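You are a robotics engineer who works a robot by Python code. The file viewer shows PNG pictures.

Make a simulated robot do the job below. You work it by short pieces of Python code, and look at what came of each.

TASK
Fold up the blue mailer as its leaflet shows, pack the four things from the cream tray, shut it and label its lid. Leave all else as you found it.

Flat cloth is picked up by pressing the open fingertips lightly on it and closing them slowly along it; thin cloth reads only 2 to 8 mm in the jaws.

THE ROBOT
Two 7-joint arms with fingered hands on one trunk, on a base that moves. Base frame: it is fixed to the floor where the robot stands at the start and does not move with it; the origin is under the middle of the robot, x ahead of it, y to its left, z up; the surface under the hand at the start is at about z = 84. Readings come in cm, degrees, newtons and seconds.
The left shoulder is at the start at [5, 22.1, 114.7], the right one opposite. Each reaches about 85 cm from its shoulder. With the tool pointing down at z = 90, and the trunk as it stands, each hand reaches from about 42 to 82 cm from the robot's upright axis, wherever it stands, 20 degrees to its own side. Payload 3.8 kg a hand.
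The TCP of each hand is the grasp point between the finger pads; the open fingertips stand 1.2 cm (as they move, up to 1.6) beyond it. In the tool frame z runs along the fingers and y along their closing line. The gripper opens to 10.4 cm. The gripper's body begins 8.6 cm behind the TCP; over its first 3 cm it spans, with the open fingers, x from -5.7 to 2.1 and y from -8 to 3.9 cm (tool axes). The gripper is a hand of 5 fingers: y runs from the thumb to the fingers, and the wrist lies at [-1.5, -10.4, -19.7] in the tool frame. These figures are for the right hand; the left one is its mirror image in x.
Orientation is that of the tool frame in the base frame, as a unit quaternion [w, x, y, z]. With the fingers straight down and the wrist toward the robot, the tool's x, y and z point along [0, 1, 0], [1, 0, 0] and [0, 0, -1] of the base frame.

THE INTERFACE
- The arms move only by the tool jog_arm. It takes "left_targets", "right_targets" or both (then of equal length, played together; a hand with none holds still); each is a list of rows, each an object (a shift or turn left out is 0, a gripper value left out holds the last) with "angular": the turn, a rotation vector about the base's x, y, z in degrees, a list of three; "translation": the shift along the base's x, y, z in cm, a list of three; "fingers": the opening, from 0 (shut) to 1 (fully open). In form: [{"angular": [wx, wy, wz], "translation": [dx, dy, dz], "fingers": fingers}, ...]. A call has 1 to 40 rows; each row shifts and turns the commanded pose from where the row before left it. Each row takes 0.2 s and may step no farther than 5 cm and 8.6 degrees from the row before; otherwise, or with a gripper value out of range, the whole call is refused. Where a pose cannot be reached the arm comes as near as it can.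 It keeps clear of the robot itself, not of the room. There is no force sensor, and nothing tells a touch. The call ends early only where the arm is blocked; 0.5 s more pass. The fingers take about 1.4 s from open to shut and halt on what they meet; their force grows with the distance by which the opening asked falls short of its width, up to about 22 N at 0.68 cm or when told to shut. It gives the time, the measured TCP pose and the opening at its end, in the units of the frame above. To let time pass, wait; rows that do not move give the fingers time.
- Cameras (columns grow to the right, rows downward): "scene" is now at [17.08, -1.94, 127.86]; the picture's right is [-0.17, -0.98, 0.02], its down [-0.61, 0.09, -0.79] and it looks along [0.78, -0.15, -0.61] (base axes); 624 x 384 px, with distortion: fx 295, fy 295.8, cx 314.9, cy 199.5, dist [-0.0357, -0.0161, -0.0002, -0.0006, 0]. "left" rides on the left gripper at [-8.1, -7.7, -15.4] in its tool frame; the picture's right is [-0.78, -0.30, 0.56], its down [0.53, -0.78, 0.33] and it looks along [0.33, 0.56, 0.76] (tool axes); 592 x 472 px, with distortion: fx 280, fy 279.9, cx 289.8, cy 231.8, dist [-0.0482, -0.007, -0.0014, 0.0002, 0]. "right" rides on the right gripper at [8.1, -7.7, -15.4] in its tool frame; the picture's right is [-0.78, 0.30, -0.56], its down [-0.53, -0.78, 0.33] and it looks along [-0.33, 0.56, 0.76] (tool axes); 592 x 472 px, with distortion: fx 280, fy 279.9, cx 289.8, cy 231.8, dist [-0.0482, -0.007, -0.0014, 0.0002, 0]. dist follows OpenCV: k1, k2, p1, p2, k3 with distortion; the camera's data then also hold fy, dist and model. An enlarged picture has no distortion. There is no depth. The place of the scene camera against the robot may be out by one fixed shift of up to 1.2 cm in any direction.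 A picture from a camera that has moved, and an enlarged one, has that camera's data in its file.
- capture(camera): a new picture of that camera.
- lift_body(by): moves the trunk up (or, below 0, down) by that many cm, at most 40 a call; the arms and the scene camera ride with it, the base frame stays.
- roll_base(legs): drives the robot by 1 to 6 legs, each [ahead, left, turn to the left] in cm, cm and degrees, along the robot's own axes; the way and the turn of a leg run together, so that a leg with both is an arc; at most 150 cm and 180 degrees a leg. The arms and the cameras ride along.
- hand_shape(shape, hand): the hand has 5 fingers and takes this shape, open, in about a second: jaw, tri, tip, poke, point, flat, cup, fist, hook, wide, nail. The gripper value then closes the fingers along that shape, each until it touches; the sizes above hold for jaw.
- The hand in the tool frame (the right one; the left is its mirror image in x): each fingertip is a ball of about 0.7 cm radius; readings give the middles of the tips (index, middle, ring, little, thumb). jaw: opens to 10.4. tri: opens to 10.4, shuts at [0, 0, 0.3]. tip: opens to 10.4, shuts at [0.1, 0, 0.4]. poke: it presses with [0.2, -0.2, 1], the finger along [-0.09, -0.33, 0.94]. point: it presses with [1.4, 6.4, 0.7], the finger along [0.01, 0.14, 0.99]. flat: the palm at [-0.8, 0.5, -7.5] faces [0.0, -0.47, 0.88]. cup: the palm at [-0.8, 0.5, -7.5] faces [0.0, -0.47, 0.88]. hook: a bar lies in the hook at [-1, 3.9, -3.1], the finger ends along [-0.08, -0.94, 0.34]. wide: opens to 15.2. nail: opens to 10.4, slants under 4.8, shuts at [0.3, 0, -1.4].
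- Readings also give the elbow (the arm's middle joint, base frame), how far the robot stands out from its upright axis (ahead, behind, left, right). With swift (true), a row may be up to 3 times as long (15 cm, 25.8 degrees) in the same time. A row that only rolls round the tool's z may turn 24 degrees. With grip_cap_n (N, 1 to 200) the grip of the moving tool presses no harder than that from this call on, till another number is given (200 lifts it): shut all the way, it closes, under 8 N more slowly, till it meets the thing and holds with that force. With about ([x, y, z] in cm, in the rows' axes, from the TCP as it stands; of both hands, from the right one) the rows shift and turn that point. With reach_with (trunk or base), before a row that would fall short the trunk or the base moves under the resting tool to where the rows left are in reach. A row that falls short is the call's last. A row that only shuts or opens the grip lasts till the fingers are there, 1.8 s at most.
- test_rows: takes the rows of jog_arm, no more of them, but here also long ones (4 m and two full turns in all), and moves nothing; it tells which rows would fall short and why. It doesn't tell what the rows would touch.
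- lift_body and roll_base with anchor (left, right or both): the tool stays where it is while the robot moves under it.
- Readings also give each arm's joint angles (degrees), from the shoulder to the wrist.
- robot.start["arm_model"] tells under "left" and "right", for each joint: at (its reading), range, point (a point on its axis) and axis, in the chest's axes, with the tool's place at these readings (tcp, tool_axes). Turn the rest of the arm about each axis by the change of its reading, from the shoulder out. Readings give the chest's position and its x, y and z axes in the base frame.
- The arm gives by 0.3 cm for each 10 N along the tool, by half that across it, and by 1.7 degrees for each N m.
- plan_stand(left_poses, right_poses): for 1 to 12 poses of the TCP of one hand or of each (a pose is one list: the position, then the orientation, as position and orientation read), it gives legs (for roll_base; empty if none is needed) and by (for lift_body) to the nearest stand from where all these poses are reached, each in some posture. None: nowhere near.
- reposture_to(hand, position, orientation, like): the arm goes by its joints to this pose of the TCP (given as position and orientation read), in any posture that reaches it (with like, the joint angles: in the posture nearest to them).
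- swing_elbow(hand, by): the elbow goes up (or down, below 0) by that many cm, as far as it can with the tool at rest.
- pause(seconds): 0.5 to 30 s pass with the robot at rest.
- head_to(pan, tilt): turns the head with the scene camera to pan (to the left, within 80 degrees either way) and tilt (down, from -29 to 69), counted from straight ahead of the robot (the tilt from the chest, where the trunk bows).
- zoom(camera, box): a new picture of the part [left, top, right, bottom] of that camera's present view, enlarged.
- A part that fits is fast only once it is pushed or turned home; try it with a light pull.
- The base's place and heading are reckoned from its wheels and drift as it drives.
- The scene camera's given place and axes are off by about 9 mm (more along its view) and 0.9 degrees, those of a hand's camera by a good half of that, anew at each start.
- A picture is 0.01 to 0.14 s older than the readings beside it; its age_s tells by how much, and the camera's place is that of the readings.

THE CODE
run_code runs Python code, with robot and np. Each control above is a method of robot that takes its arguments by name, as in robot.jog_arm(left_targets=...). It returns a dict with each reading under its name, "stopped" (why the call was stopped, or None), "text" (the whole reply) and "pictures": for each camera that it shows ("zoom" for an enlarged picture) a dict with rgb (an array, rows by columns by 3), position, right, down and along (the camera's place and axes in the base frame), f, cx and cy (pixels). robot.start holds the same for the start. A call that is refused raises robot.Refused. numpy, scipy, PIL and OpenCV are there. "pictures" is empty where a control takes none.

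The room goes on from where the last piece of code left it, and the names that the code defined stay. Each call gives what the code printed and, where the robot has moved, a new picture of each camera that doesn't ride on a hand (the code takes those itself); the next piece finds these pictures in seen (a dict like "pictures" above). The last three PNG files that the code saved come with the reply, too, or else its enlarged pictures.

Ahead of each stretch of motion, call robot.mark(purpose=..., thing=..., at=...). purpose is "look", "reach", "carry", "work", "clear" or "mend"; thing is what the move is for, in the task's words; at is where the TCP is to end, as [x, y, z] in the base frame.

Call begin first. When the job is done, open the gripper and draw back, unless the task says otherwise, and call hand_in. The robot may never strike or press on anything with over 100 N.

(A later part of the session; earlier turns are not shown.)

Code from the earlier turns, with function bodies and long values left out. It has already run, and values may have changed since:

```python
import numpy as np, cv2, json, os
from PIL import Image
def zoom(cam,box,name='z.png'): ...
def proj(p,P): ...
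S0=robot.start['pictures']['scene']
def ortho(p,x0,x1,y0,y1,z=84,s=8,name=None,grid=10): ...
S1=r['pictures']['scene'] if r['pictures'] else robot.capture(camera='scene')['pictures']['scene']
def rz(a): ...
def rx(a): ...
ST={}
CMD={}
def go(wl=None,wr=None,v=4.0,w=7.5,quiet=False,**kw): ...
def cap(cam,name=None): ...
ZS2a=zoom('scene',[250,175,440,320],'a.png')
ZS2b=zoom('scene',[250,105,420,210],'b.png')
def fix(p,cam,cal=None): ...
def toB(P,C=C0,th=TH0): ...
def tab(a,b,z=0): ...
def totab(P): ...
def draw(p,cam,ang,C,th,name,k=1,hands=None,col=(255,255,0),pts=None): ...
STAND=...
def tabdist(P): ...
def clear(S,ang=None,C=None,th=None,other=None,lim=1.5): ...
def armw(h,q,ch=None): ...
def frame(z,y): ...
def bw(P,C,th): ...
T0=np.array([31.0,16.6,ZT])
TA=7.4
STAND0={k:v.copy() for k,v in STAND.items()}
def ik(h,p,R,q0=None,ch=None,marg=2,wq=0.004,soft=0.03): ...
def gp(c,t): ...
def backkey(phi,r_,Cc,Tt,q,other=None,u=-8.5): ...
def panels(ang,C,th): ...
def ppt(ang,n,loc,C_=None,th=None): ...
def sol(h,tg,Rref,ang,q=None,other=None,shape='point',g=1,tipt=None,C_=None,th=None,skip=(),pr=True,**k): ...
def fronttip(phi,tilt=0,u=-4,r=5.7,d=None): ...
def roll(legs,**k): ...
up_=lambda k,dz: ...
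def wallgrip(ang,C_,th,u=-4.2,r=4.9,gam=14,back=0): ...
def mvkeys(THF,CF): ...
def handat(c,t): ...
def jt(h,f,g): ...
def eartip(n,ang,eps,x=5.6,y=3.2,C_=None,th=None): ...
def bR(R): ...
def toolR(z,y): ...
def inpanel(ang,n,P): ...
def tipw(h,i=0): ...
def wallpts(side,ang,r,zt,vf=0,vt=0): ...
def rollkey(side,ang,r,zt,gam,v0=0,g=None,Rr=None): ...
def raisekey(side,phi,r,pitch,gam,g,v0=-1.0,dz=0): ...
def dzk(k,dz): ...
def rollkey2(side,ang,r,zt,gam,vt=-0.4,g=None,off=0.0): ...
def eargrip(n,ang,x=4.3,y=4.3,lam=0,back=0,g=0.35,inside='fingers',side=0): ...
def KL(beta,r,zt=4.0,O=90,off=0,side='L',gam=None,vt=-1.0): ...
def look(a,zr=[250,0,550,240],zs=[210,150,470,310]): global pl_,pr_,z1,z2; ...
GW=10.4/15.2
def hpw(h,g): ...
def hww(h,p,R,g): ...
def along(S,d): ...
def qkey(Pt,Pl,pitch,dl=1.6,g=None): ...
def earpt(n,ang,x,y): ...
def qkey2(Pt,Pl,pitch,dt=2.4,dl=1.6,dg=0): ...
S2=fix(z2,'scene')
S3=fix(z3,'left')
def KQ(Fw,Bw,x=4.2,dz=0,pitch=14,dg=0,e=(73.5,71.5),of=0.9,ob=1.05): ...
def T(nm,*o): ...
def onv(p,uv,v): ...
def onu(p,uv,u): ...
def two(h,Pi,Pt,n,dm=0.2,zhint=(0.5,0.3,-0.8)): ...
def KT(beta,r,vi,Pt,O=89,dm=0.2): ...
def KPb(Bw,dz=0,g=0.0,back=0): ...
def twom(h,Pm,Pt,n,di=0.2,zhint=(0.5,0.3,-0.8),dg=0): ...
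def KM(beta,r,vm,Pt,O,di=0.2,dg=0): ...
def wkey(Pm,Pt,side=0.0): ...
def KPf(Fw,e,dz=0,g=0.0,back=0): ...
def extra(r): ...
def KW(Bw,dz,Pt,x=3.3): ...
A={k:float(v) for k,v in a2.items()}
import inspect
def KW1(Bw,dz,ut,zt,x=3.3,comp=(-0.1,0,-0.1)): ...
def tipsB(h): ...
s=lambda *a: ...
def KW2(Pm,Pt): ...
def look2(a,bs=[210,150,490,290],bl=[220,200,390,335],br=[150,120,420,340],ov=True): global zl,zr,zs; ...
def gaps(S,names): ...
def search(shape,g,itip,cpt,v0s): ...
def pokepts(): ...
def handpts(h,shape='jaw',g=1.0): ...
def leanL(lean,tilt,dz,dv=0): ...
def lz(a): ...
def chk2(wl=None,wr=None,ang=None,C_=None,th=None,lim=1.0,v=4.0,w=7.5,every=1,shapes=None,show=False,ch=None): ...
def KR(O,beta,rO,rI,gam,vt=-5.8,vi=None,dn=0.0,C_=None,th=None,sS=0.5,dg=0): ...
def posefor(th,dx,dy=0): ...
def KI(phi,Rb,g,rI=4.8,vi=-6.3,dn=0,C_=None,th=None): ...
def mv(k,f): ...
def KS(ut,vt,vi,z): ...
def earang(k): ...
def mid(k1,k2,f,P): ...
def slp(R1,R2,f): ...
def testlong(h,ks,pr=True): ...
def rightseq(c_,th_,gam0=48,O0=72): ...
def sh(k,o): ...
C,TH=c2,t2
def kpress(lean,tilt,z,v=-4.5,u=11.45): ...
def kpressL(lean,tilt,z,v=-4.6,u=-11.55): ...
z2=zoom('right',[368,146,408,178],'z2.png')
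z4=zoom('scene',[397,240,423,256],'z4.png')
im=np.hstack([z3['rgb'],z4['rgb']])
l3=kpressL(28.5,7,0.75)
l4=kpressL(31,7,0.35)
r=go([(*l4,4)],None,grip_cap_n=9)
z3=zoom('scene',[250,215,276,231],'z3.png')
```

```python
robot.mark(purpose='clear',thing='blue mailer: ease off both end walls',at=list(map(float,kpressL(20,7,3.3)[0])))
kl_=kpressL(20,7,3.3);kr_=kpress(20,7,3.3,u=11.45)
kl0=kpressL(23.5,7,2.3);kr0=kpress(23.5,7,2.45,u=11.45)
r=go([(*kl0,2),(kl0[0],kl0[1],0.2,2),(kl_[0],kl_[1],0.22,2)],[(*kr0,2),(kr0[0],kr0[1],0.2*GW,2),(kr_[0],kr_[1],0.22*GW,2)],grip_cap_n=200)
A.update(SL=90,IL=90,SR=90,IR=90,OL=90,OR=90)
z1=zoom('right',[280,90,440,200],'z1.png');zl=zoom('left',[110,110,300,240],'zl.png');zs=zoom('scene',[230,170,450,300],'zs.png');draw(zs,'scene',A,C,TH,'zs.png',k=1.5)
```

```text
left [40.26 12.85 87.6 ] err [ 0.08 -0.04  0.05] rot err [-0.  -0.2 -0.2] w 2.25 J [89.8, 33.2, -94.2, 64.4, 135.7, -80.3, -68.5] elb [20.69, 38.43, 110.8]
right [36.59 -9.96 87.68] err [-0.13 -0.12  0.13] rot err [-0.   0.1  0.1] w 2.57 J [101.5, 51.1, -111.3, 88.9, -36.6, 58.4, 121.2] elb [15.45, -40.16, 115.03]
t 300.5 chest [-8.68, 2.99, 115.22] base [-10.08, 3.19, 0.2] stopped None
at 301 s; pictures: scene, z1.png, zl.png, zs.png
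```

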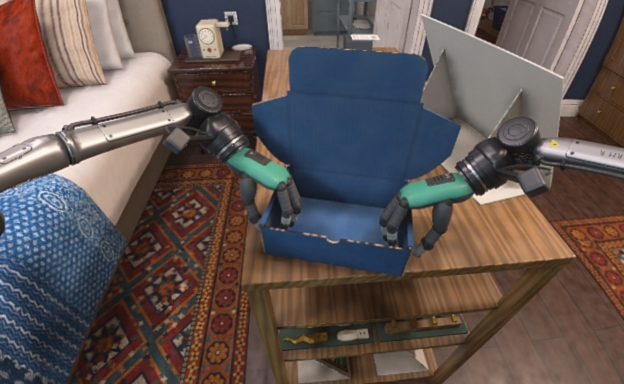

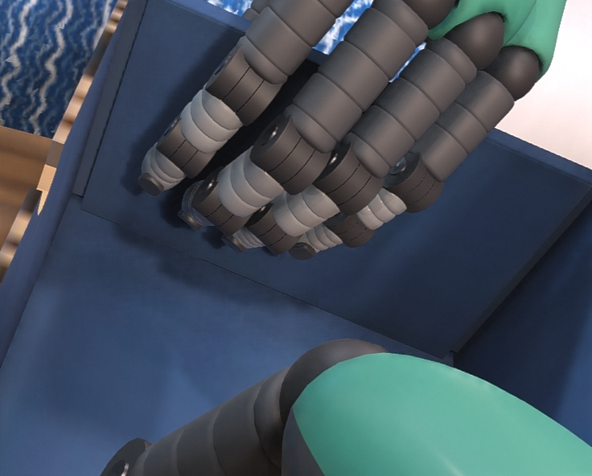

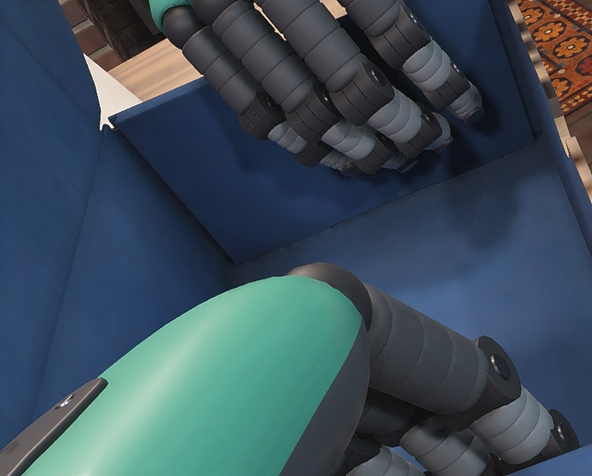

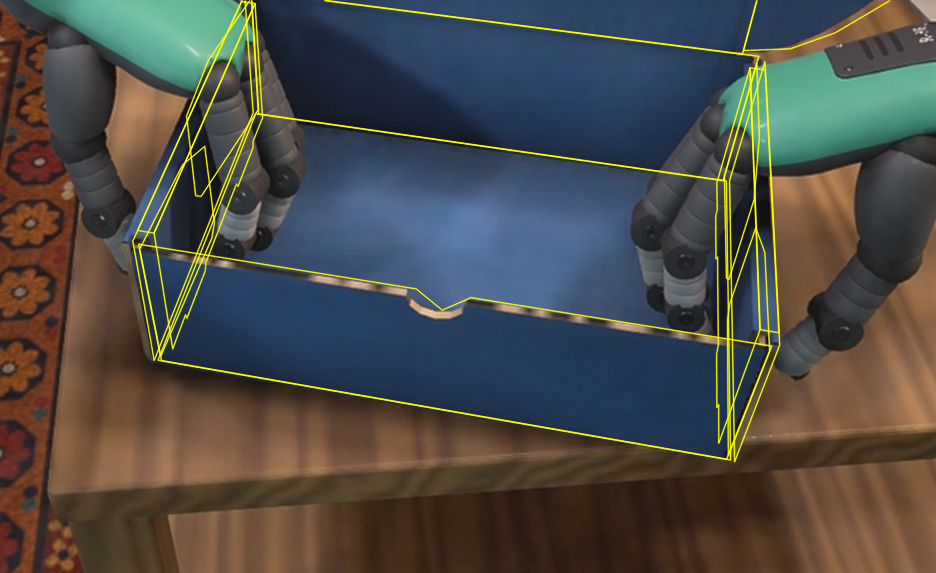

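```python
import types
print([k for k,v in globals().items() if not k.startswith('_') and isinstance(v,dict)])
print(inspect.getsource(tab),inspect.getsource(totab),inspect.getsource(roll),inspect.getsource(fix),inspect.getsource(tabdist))
for nm,S_ in(('now',STAND),('orig',STAND0)):
    for n,P in S_.items(): print(nm,n,np.round(totab(P),1).tolist())
print(robot.start.keys())
import os;print(sorted(os.listdir('.'))[:200])
```

```text
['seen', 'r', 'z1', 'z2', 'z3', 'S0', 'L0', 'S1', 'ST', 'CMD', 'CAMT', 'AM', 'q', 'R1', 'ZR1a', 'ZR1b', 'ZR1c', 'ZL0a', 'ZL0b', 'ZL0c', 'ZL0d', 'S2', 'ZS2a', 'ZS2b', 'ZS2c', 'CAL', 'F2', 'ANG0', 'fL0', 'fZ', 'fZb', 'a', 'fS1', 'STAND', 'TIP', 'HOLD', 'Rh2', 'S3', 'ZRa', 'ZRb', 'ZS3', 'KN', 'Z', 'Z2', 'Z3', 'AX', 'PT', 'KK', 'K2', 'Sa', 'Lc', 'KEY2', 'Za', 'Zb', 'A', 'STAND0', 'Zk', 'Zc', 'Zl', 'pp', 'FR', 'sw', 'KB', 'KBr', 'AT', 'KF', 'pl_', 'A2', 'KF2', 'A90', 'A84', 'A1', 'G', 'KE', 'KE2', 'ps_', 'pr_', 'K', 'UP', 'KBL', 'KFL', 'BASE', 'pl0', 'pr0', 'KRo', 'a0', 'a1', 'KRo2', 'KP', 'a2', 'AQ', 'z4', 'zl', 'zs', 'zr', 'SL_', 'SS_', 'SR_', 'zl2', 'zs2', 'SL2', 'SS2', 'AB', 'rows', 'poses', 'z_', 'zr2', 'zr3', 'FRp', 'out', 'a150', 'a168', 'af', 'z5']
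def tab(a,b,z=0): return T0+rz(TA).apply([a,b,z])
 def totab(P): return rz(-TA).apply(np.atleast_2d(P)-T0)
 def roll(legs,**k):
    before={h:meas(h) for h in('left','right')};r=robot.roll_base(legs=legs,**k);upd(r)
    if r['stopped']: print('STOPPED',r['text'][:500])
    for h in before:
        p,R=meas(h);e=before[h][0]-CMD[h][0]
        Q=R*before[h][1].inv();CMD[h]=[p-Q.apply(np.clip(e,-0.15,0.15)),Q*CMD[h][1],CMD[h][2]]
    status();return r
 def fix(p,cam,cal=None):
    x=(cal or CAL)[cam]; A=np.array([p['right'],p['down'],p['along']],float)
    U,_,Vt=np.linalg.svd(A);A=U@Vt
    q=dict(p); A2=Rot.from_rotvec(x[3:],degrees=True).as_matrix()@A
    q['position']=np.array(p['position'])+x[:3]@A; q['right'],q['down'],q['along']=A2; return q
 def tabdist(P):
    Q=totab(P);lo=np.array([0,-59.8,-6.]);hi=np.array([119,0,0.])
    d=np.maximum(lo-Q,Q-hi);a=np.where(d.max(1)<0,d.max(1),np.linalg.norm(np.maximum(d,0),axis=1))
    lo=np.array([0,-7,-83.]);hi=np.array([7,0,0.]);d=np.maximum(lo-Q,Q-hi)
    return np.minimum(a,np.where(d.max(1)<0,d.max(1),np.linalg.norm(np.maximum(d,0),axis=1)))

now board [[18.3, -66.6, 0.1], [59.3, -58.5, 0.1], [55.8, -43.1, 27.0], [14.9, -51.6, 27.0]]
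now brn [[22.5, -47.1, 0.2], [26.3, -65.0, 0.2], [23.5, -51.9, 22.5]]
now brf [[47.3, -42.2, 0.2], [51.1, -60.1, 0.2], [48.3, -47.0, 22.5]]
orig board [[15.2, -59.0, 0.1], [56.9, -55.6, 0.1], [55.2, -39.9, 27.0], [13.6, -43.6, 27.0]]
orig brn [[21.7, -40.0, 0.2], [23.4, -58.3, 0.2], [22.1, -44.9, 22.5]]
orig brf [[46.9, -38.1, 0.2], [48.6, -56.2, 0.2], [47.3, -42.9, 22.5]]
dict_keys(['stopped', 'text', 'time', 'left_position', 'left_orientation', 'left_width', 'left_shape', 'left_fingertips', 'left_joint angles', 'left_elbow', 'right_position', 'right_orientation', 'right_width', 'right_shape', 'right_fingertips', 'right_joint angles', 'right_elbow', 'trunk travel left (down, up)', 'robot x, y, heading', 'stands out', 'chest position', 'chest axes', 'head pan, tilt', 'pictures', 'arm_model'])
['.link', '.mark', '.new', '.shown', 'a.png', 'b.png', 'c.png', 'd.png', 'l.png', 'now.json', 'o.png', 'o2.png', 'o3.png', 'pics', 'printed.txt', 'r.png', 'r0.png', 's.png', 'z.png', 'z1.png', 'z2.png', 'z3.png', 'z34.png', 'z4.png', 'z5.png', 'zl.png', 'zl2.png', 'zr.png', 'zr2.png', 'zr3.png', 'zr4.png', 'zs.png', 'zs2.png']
at 301 s; pictures: none, as the robot has not moved
```

```python
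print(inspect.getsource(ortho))
for n in['S0','S1','S2','S3','ZS2a','ZS2b','ZS2c','ZS3','z1','z2','z3','Z','Z2','Z3']:
    p_=globals()[n];print(n,np.round(p_['position'],1),round(p_['f']),p_['rgb'].shape)
im=np.vstack([np.hstack([S0['rgb'],S2['rgb']]),np.hstack([ZS2a['rgb'][:384,:624],ZS2b['rgb'][:384,:624]]) if ZS2a['rgb'].shape==ZS2b['rgb'].shape and ZS2a['rgb'].shape[1]==624 else np.hstack([S1['rgb'],S3['rgb']])]);Image.fromarray(im).save('a.png')
```

```text
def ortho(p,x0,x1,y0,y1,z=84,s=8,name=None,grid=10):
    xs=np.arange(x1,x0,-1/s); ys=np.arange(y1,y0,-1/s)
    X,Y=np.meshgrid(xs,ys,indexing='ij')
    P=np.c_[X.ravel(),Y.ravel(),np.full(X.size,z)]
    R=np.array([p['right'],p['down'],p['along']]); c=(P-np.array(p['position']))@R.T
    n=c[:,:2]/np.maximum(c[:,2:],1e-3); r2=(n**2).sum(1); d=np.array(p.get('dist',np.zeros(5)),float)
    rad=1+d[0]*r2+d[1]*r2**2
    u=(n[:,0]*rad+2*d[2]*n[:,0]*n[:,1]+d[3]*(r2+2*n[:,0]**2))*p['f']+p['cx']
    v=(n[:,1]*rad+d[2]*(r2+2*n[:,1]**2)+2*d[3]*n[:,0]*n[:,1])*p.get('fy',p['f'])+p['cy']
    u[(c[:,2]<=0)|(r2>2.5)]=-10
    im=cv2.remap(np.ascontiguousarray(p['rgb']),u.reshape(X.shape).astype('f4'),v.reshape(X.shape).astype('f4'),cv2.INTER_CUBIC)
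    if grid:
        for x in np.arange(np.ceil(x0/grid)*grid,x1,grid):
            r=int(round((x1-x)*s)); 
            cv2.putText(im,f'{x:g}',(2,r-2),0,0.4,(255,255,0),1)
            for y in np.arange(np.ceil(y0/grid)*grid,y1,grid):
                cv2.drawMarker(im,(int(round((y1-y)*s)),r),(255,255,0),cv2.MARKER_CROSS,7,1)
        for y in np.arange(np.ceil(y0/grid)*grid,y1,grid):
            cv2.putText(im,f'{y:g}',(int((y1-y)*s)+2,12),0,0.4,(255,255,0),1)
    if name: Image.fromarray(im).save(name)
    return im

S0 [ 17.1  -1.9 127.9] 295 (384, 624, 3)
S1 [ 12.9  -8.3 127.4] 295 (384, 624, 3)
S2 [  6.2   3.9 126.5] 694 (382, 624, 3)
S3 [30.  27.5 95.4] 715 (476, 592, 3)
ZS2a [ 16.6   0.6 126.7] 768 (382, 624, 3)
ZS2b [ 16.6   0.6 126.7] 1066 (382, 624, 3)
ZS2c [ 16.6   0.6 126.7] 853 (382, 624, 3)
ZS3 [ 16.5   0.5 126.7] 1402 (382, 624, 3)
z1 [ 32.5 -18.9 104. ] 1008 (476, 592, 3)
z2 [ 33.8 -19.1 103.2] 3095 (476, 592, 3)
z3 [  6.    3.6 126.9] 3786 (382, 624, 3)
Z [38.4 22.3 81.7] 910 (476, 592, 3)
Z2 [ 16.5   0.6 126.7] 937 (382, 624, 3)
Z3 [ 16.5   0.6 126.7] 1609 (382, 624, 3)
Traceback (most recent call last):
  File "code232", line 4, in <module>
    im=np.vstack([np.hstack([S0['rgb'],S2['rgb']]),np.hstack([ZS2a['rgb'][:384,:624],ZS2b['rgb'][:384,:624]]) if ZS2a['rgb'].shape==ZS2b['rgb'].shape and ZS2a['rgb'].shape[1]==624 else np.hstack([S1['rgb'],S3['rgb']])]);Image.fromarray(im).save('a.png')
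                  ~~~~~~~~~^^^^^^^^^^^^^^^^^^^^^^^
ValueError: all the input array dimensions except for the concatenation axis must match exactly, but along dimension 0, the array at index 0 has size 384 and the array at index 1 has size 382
at 301 s; pictures: none, as the robot has not moved
```

```python
def orthoT(p,cam,a0,a1,b0,b1,z=84,s=8,name='o.png',grid=10,T0_=None,TA_=None):
    """map in table axes: a to the right, b up"""
    T0_=T0 if T0_ is None else T0_;TA_=TA if TA_ is None else TA_
    q=fix(p,cam);aa=np.arange(a0,a1,1/s);bb=np.arange(b1,b0,-1/s);Bv,Av=np.meshgrid(bb,aa,indexing='ij')
    P=T0_+rz(TA_).apply(np.c_[Av.ravel(),Bv.ravel(),np.full(Av.size,z-T0_[2])]);uv=proj(q,P);d=(P-q['position'])@q['along']
    c=(P-q['position'])@np.array([q['right'],q['down'],q['along']]).T;uv[(d<=1)|(np.hypot(c[:,0],c[:,1])>1.6*d)]=-10
    im=cv2.remap(np.ascontiguousarray(p['rgb']),uv[:,0].reshape(Av.shape).astype('f4'),uv[:,1].reshape(Av.shape).astype('f4'),cv2.INTER_CUBIC)
    for a in np.arange(np.ceil(a0/grid)*grid,a1,grid):
        cv2.putText(im,f'{a:g}',(int((a-a0)*s)+2,12),0,0.4,(255,255,0),1)
        for b in np.arange(np.ceil(b0/grid)*grid,b1,grid): cv2.drawMarker(im,(int(round((a-a0)*s)),int(round((b1-b)*s))),(255,255,0),cv2.MARKER_CROSS,7,1)
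    for b in np.arange(np.ceil(b0/grid)*grid,b1,grid): cv2.putText(im,f'{b:g}',(2,int((b1-b)*s)-2),0,0.4,(255,255,0),1)
    if name: Image.fromarray(im).save(name)
    return im
print(T0)
Image.fromarray(cv2.resize(np.ascontiguousarray(S0['rgb']),None,fx=1.6,fy=1.6,interpolation=cv2.INTER_CUBIC)).save('a.png')
orthoT(S0,'scene',30,130,-70,10,z=84.5,s=9,name='o.png');Image.fromarray(np.vstack([ZS2a['rgb'],ZS2b['rgb']])).save('b.png')
```

```text
[31.  16.6 84. ]
at 301 s; pictures: a.png, o.png, b.png
```

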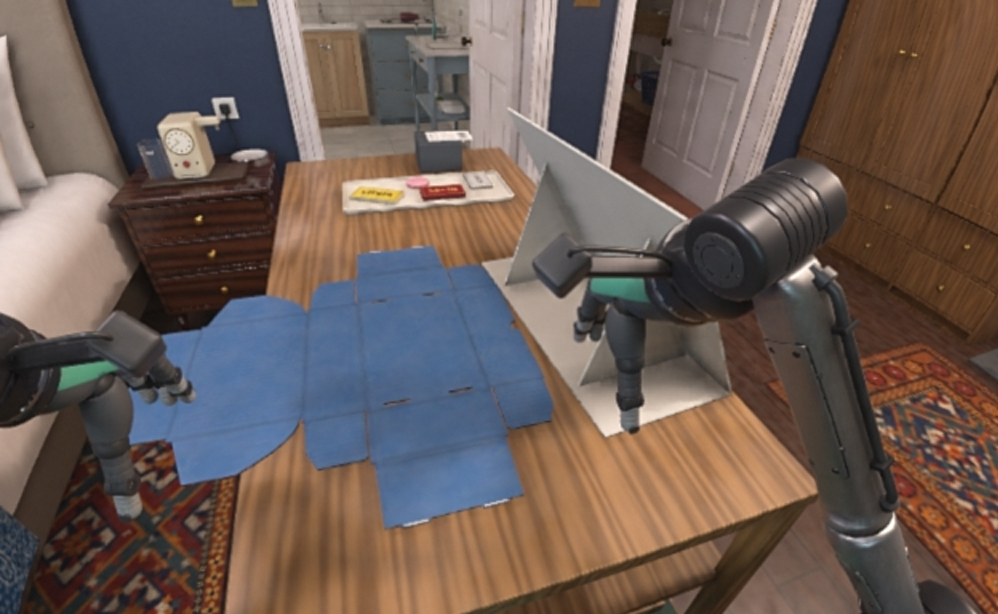

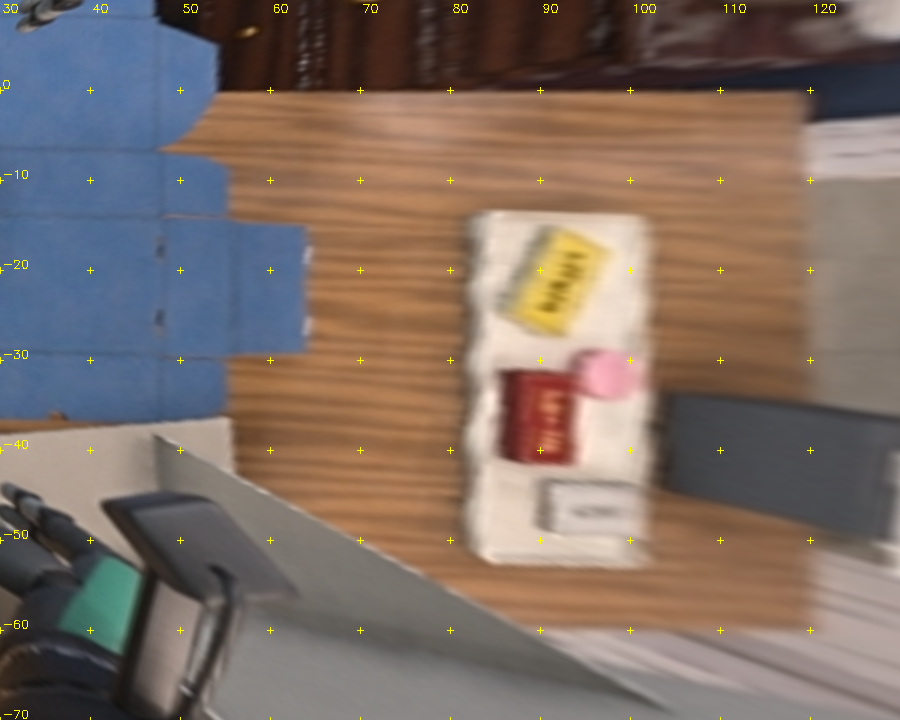

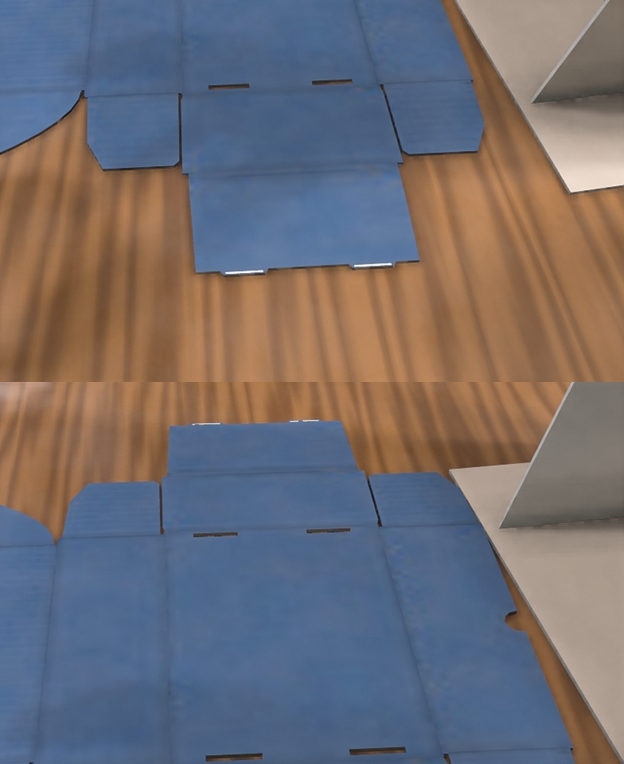

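```python
zs=zoom('scene',[200,30,500,300],'zs.png');draw(zs,'scene',A,C,TH,'zs.png',k=1.5)
pr_=cap('right');draw(pr_,'right',A,C,TH,'r.png',k=1.5);pl_=cap('left');draw(pl_,'left',A,C,TH,'l.png',k=1.5);print(A)
```

```text
{'B': np.float64(89.0030529089992), 'L': -2.0, 'F': np.float64(88.22738032648347), 'eBR': 90, 'eFR': 90, 'eBL': 81.24506508968854, 'eFL': 92.25572116171601, 'OL': 90, 'SL': 90, 'IL': 90, 'OR': 90, 'SR': 90, 'IR': 90}
at 301 s; pictures: zs.png, r.png, l.png
```

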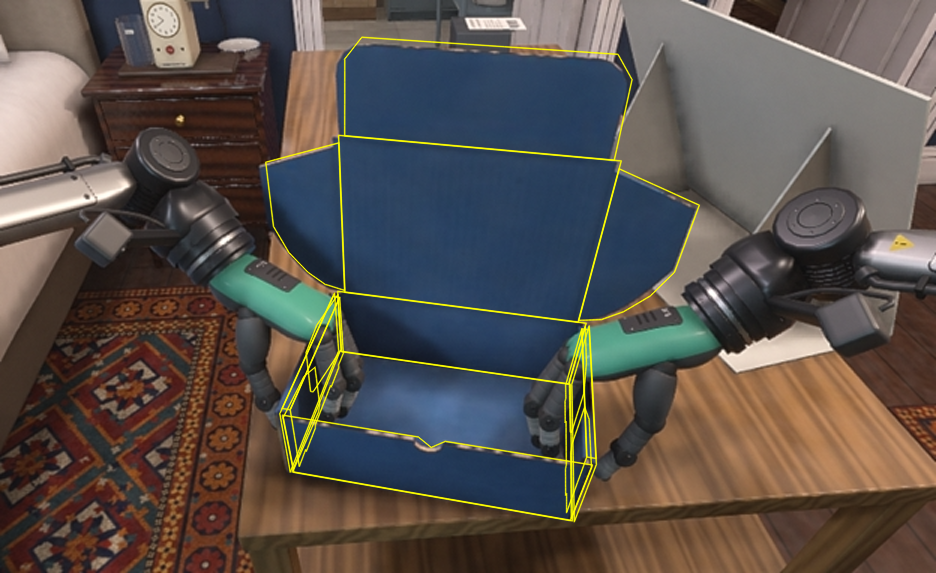

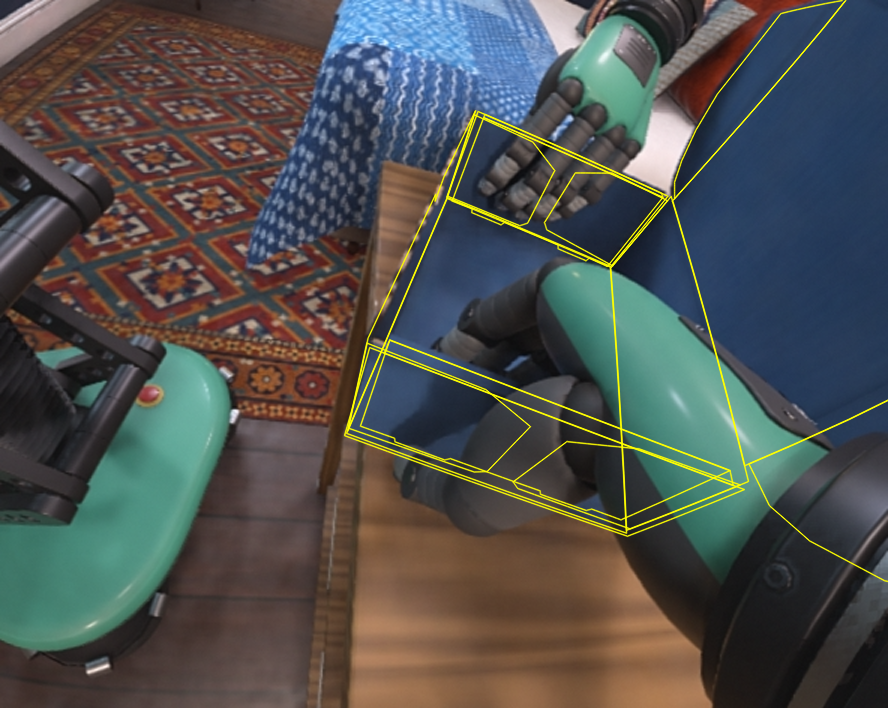

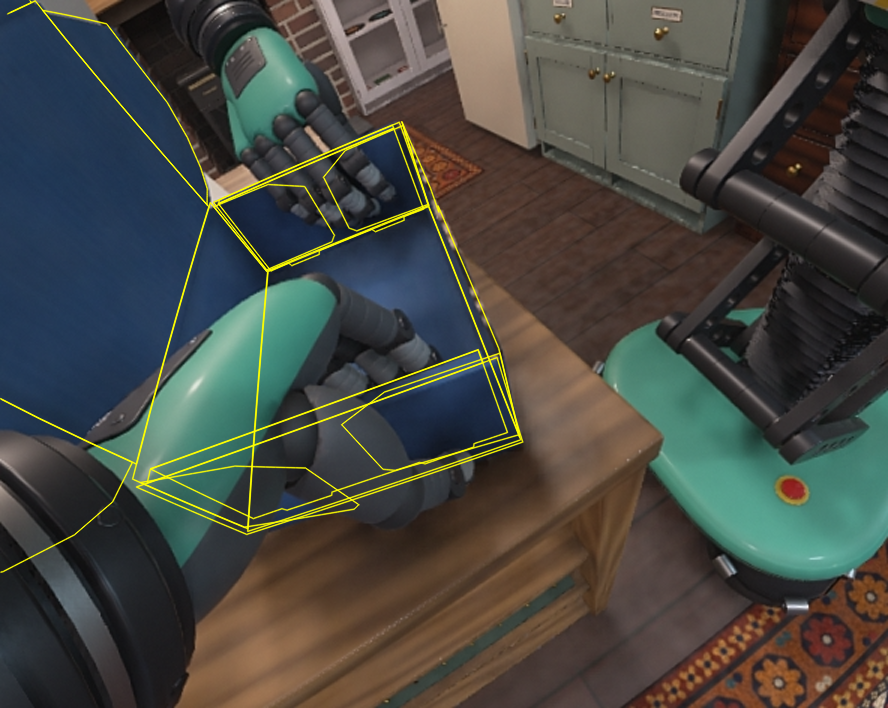

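```python
A.update(L=-1.0)
def KWg(side,W,th_l,h=7.3,d=4.6,tilt=30,marg=0.3,dn=0,yaw=0):
    s_=1 if side=='R' else -1;hand='right' if s_==1 else 'left'
    a={**A,'W'+side:W,'L':A['L']+th_l}
    Pt=toB(ppt(a,'W'+side,[-s_*h,d,-0.95-dn]),C,TH)[0]
    vb=toB(ppt(A,'L',[0,h,-0.95]),C,TH)[0][1]+marg
    g=float(np.clip((vb-Pt[1]-1.5)/10.3,0,1));t=np.radians(tilt)
    Rb=rz(s_*yaw)*frame([-s_*np.cos(t),0,-np.sin(t)],[0,1,0])
    return (bw(Pt-Rb.apply(jt(hand,'t',g)),C,TH),rz(TH)*Rb,g*(GW if ST[hand+'_shape']=='wide' else 1)),a
def wingseq(side):
    return [KWg(side,*x,**k) for x,k in[((0,0),dict(d=9.5,dn=2.2)),((0,0),dict(d=4.8,dn=1.7)),((15,7),dict(d=4.8)),((40,17),dict(d=4.8)),((65,17),{}),((90,10),{}),((115,3),dict(marg=0.1)),((140,0),dict(marg=0)),((167,0),dict(marg=0))]]
WS=wingseq('R');q=None
for k,a in WS:
    q,e1,e2=ik('right',k[0],k[1],q);W=np.vstack([hww('right',*k),armw('right',q)])
    print(a['WR'],toB(k[0],C,TH)[0].round(1),round(k[2],2),q.round(0),round(e1,1),clear(W,a,C,TH,lim=1.5))
p,R,g=CMD['right'];k0=WS[0][0]
tr=[(bw([11.8,-4.5,8],C,TH),slp(R,k0[1],0.15),0.15),(bw([14,-3.5,11.5],C,TH),slp(R,k0[1],0.4),0.1),(bw([19.5,1,14],C,TH),slp(R,k0[1],0.7),0.0),(bw([21,7,15],C,TH),slp(R,k0[1],0.92),0.0)]
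print(np.degrees((R*k0[1].inv()).magnitude()))
chk2(None,tr+[k0,WS[1][0]],lim=1.2,w=8.4)
testlong('right',tr+[k for k,a in WS])
```

```text
0 [20.5 12.1 14.9] 0.0 [ 122.   67. -132.   91.   -6.   19.  168.] 0.0 
0 [15.8 11.6 14.9] 0.0 [ 124.   62. -134.   95.    2.   12.  165.] 0.0 WR:-0.2(thumb6)
15 [15.9  8.2 15. ] 0.06 [ 131.   66. -141.  104.    2.    9.  163.] 0.0 WR:-0.7(thumb6)
40 [15.3  6.6 14.2] 0.28 [ 131.   68. -142.  108.    3.    6.  161.] 0.0 WR:-0.0(thumb9)
65 [13.8  5.9 13.8] 0.37 [ 129.   67. -140.  110.    4.    3.  159.] 0.0 WR:-0.0(thumb9)
90 [12.   5.9 14.3] 0.37 [ 129.   65. -139.  110.    7.    1.  159.] 0.0 WR:-0.0(thumb9)
115 [ 9.9  6.3 14.9] 0.3 [ 128.   62. -137.  110.   10.   -1.  158.] 0.0 L:0.5(mid9) WR:-0.0(thumb9)
140 [ 8.1  6.9 15.1] 0.21 [ 125.   59. -134.  109.   12.   -3.  158.] 0.0 L:-0.0(idx9) WR:-0.0(thumb9)
167 [ 6.7  7.7 15.1] 0.09 [ 123.   56. -131.  106.   13.   -4.  158.] 0.0 L:-0.0(idx9) WR:-0.0(thumb9)
92.58589154214155
0 right [ 36.7 -10.   89.9]  eFR:0.8(lit9) eBR:0.4(lit8) OR:0.6(lit9) SR:-0.1(lit5) IR:-0.3(lit9)
1 right [ 36.7 -10.2  92.2]  eFR:0.6(ring9) eBR:1.1(lit9) OR:0.0(lit9) SR:-0.7(lit9) IR:-0.6(lit9)
2 right [ 36.9 -11.   93.4]  eFR:0.8(mid9) OR:-0.0(ring9) SR:-0.2(ring9) IR:0.1(ring9)
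3 right [ 37.1 -11.7  94.6]  OR:1.1(ring9) SR:1.1(ring9)
15 right [ 52.  -16.7  99.2] [ 125.   61. -136.   95.    5.   12.  162.] WR:-0.2(thumb6)
13 every row is in reach
at 301 s; pictures: scene
```

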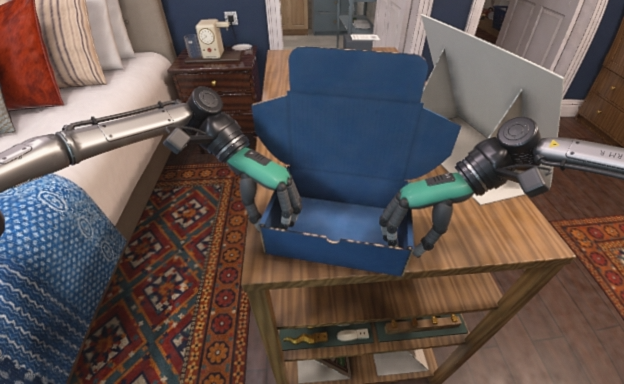

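```python
tr=[(bw([11.3,-4.4,9.2],C,TH),slp(R,k0[1],0.04),0.16),(bw([13.5,-3.5,12.5],C,TH),slp(R,k0[1],0.35),0.1),(bw([19.5,1,14.5],C,TH),slp(R,k0[1],0.7),0.0),(bw([21.3,7,15],C,TH),slp(R,k0[1],0.92),0.0)]
chk2(None,tr+[k0],lim=1.0,w=8.4)
bk=[KWg('R',135,0,marg=0.3)[0],KWg('R',95,0,marg=0.8,dn=0.3)[0]]
kb=bk[-1];kout=(kb[0]+rz(TH).apply([4,-1.5,1.5]),kb[1],kb[2])
def Fgrip(u=2.6,r=5.2,gam=4,pit=8,back=0,F=None):
    P,Rt=wallgrip({**A,'F':A['F'] if F is None else F},C,TH,u=u,r=r,gam=gam);Rt=rz(TH)*rx(pit)*rz(-TH)*Rt
    return P-back*Rt.apply([0,0,1]),Rt
PF,RF=Fgrip()
toF=[kout,(bw([14,-4,16],C,TH),slp(kb[1],RF,0.35),0.3),(bw([6,-8.3,12.5],C,TH),slp(kb[1],RF,0.85),0.26),(Fgrip(back=3)[0],RF,0.24),(PF,RF,0.2)]
testlong('right',tr+[k for k,a in WS]+bk+toF)
sv=CMD['right'];CMD['right']=list(bk[-1]);chk2(None,toF,ang={**A,'WR':95},lim=1.0,w=8.4);CMD['right']=sv
```

```text
0 right [36.8 -9.8 90.5]  eFR:0.8(thumb9) OR:0.5(thumb9) SR:0.6(lit7) IR:0.4(lit9)
2 right [ 37.  -10.3  94.3]  SR:1.0(ring9)
14 right [ 51.7 -21.4  99.2] [ 124.   66. -135.   91.   -2.   19.  165.] 
20 every row is in reach
1 right [ 45.7 -15.7 100.9] [ 137.   71. -145.  111.   -7.    8.  170.] IK0.3/2.1 
2 right [ 42.7 -14.6 100.7] [ 137.   75. -145.  116.  -14.    4.  170.] IK1.2/8.8 
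3 right [ 39.8 -13.5 100.5] [ 136.   79. -145.  121.  -22.    2.  170.] IK2.1/15.8 
11 right [34.5 -0.5 89.4] [ 127.   16. -127.  125.   55.  -77.  125.]
at 301 s; pictures: scene
```

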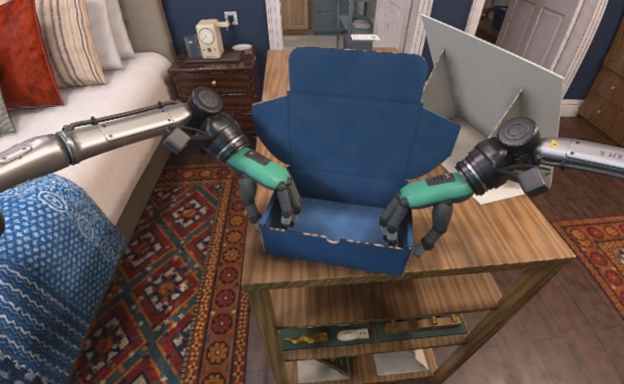

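```python
lh=kpressL(23.5,7,2.35);lh2=kpressL(25,7,1.75)
robot.mark(purpose='reach',thing='blue mailer: right wing of the lid',at=list(map(float,WS[1][0][0])))
wr=[(*tr[0],2),tr[1],tr[2],tr[3],k0,(*WS[1][0],2)]
wl=[(lh[0],lh[1],0.15),(lh[0],lh[1],0.0),lh2,None,None,None]
r=go(wl,wr,w=8.4,grip_cap_n=15)
print(tipsB('right'));print(tipsB('left'))
pr_=cap('right');draw(pr_,'right',A,C,TH,'r.png',k=1.5)
zs=zoom('scene',[200,30,560,300],'zs.png');draw(zs,'scene',A,C,TH,'zs.png',k=1.5)
testlong('right',[k for k,a in WS[2:]]+bk+toF)
```

```text
left [40.45 12.86 86.51] err [ 0.27 -0.03  0.51] rot err [-0.  -1.3 -0.7] w 0.41 J [87.6, 28.6, -94.4, 56.3, 136.4, -84.5, -69.7] elb [21.85, 36.52, 109.94]
right [ 52.02 -16.88  99.38] err [ 0.04 -0.22  0.2 ] rot err [-0.1  0.  -0.2] w 0.02 J [119.2, 62.8, -128.9, 94.3, -9.1, 12.8, 173.6] elb [9.98, -44.03, 118.97]
t 304.9 chest [-9.0, 2.89, 115.42] base [-10.08, 3.19, 0.2] stopped None
[[15.27 12.1  15.58]
 [16.31 11.96 13.97]
 [17.41 12.03 12.71]
 [19.19 12.34 12.01]
 [15.89 11.54 14.99]]
[[-10.96  -5.03   2.16]
 [-10.9   -3.49   1.57]
 [-10.89  -1.71   1.23]
 [-10.94   0.13   1.65]
 [-12.82  -4.42   1.95]]
14 every row is in reach
at 305 s; pictures: scene, r.png, zs.png
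```

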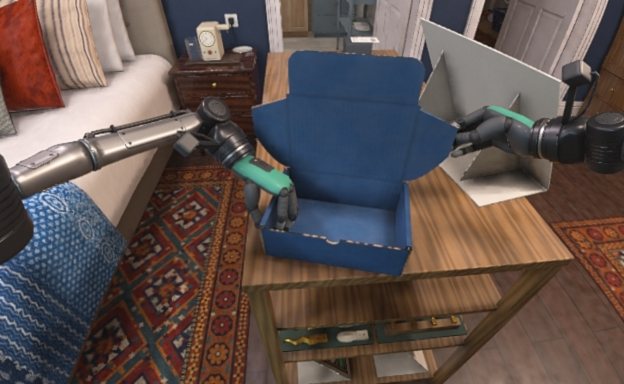

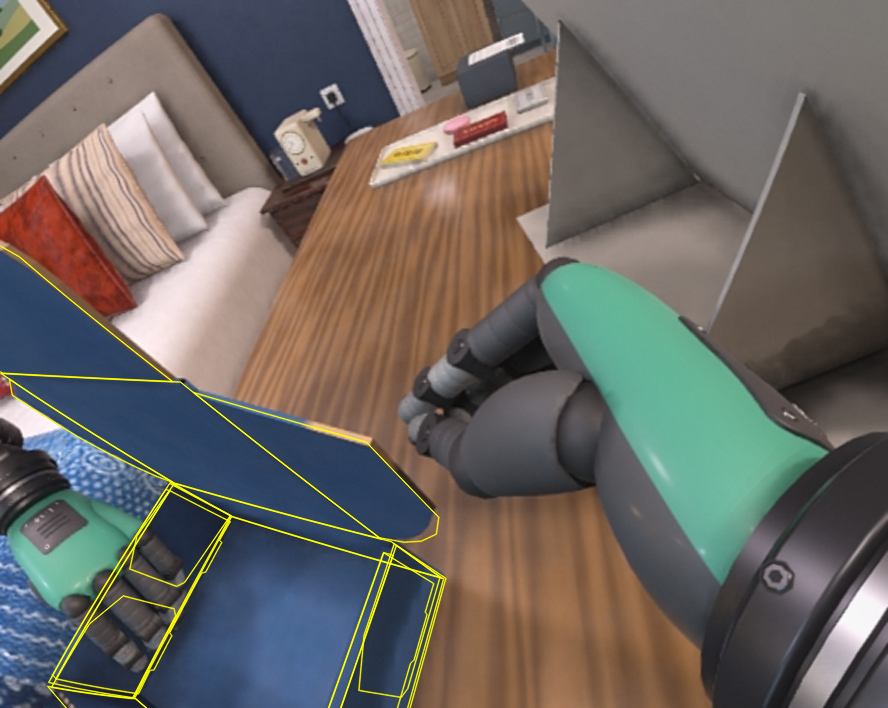

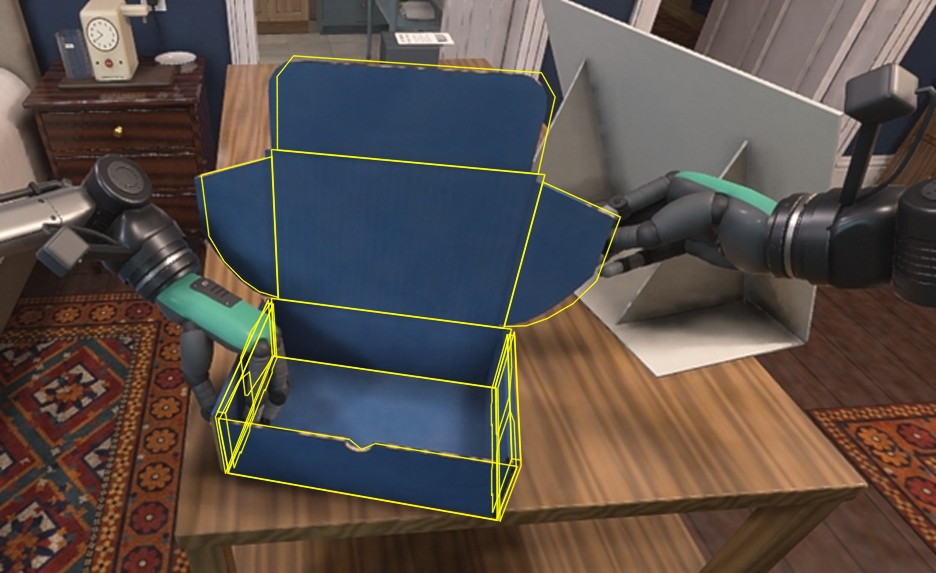

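```python
o3=rz(TH).apply([-0.25,0.1,-0.15])
wr=[(*sh(k,o3),n) for (k,a),n in zip(WS[2:],[2,2,2,2,2,2,3])]+[(*sh(WS[-1][0],o3),1),(*sh(bk[0],o3),2),(*bk[1],1),(*kout,2)]
robot.mark(purpose='work',thing='blue mailer: fold the right wing',at=list(map(float,WS[-1][0][0])))
r=go(None,wr,grip_cap_n=200)
pl_=cap('left');pr_=cap('right');a1={**A,'WR':95};draw(pr_,'right',a1,C,TH,'r.png',k=1.5);draw(pl_,'left',a1,C,TH,'l.png',k=1.5)
zs=zoom('scene',[200,30,560,300],'zs.png');draw(zs,'scene',a1,C,TH,'zs.png',k=1.5)
```

```text
left [40.32 12.67 86.34] err [ 0.14 -0.22  0.34] rot err [ 0.2 -0.5 -0.5] w 0.33 J [87.7, 28.6, -93.8, 56.4, 136.1, -85.1, -68.8] elb [21.75, 36.48, 109.6]
right [ 45.75 -15.99 101.12] err [ 0.09 -0.28  0.19] rot err [-0.1  0.  -0.2] w 4.96 J [63.5, 76.9, -60.2, 111.3, 98.7, -23.7, 52.1] elb [3.4, -47.05, 110.74]
t 311.8 chest [-8.91, 2.85, 115.22] base [-10.08, 3.19, 0.2] stopped None
at 312 s; pictures: scene, r.png, l.png, zs.png
```

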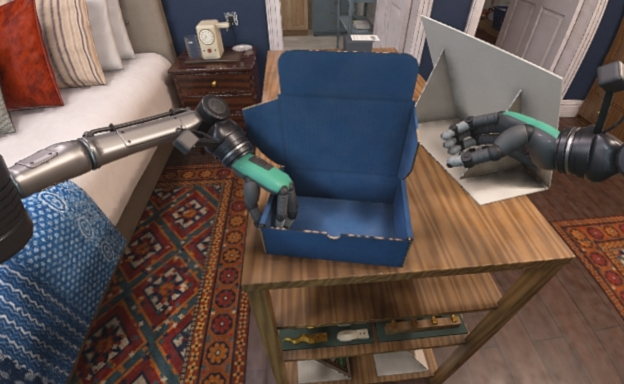

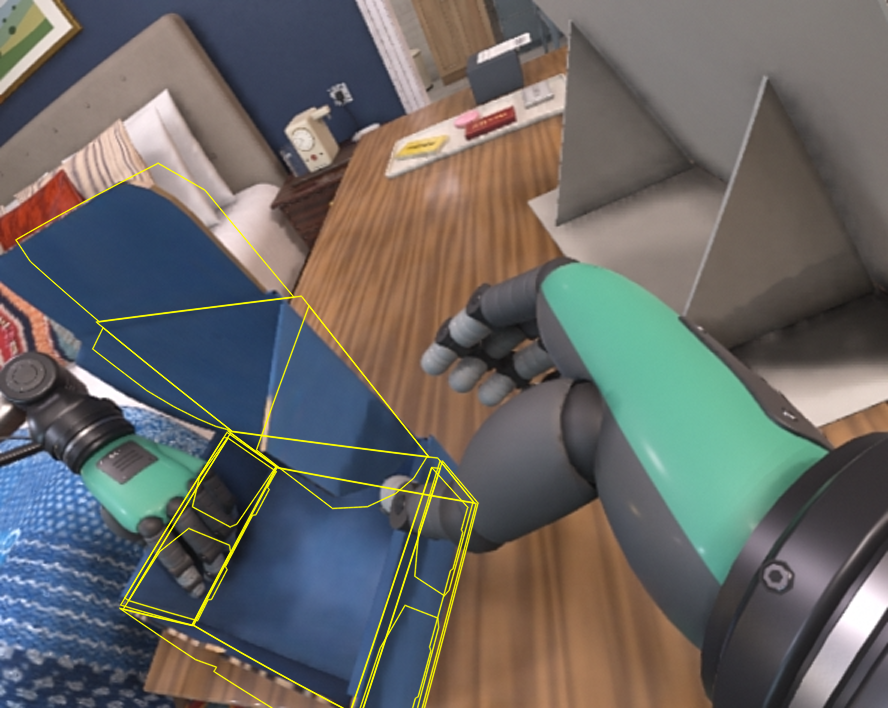

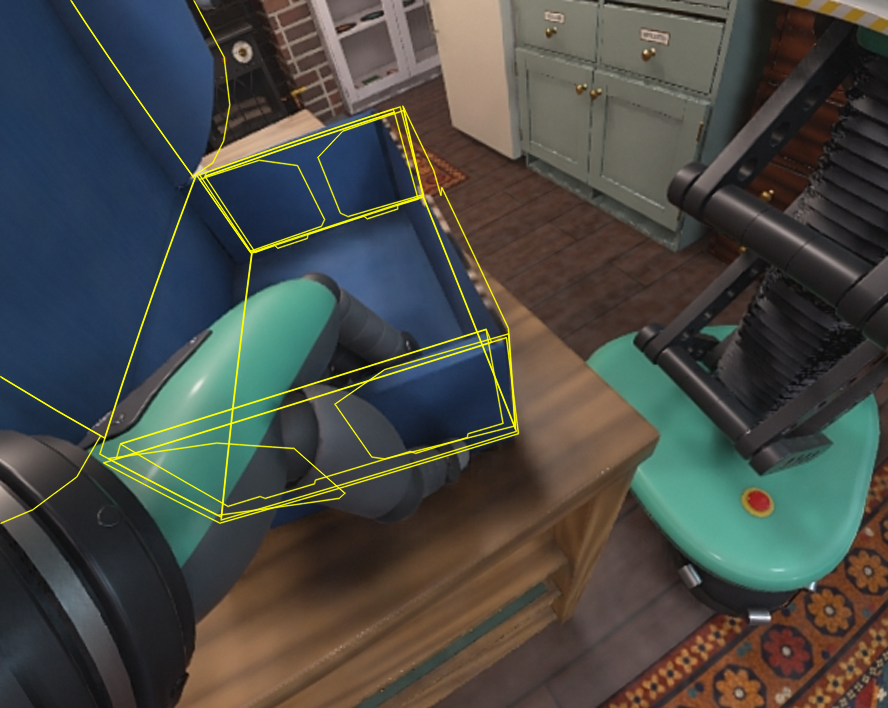

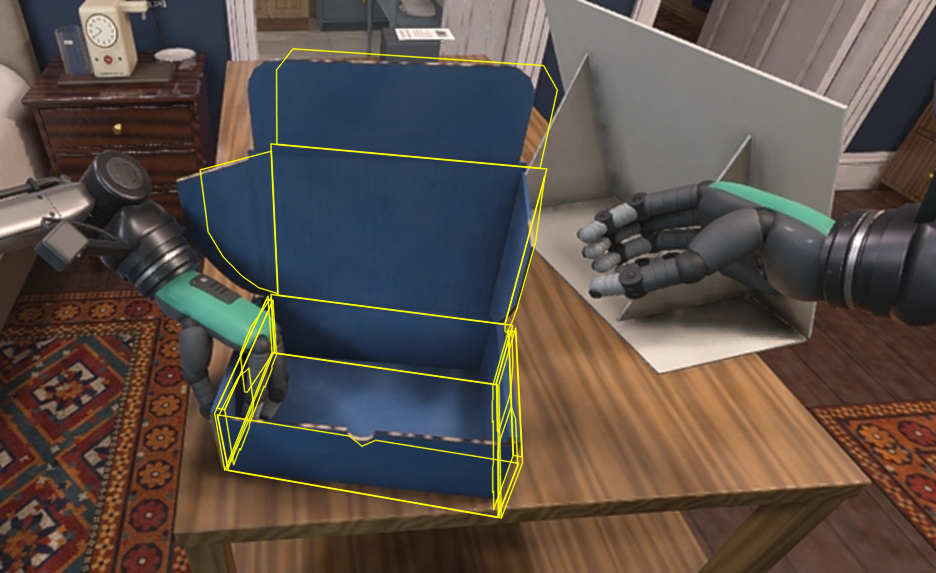

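```python
zs=zoom('scene',[230,40,450,280],'zs.png');zr=zoom('right',[0,100,340,400],'zr.png');zl=zoom('left',[20,0,360,300],'zl.png')
for z_,n in((zs,'zs.png'),(zl,'zl.png'),(zr,'zr.png')):
    Image.fromarray(cv2.resize(np.ascontiguousarray(z_['rgb']),None,fx=2,fy=2,interpolation=cv2.INTER_CUBIC)).save(n)
```

```text
at 312 s; pictures: zs.png, zl.png, zr.png
```

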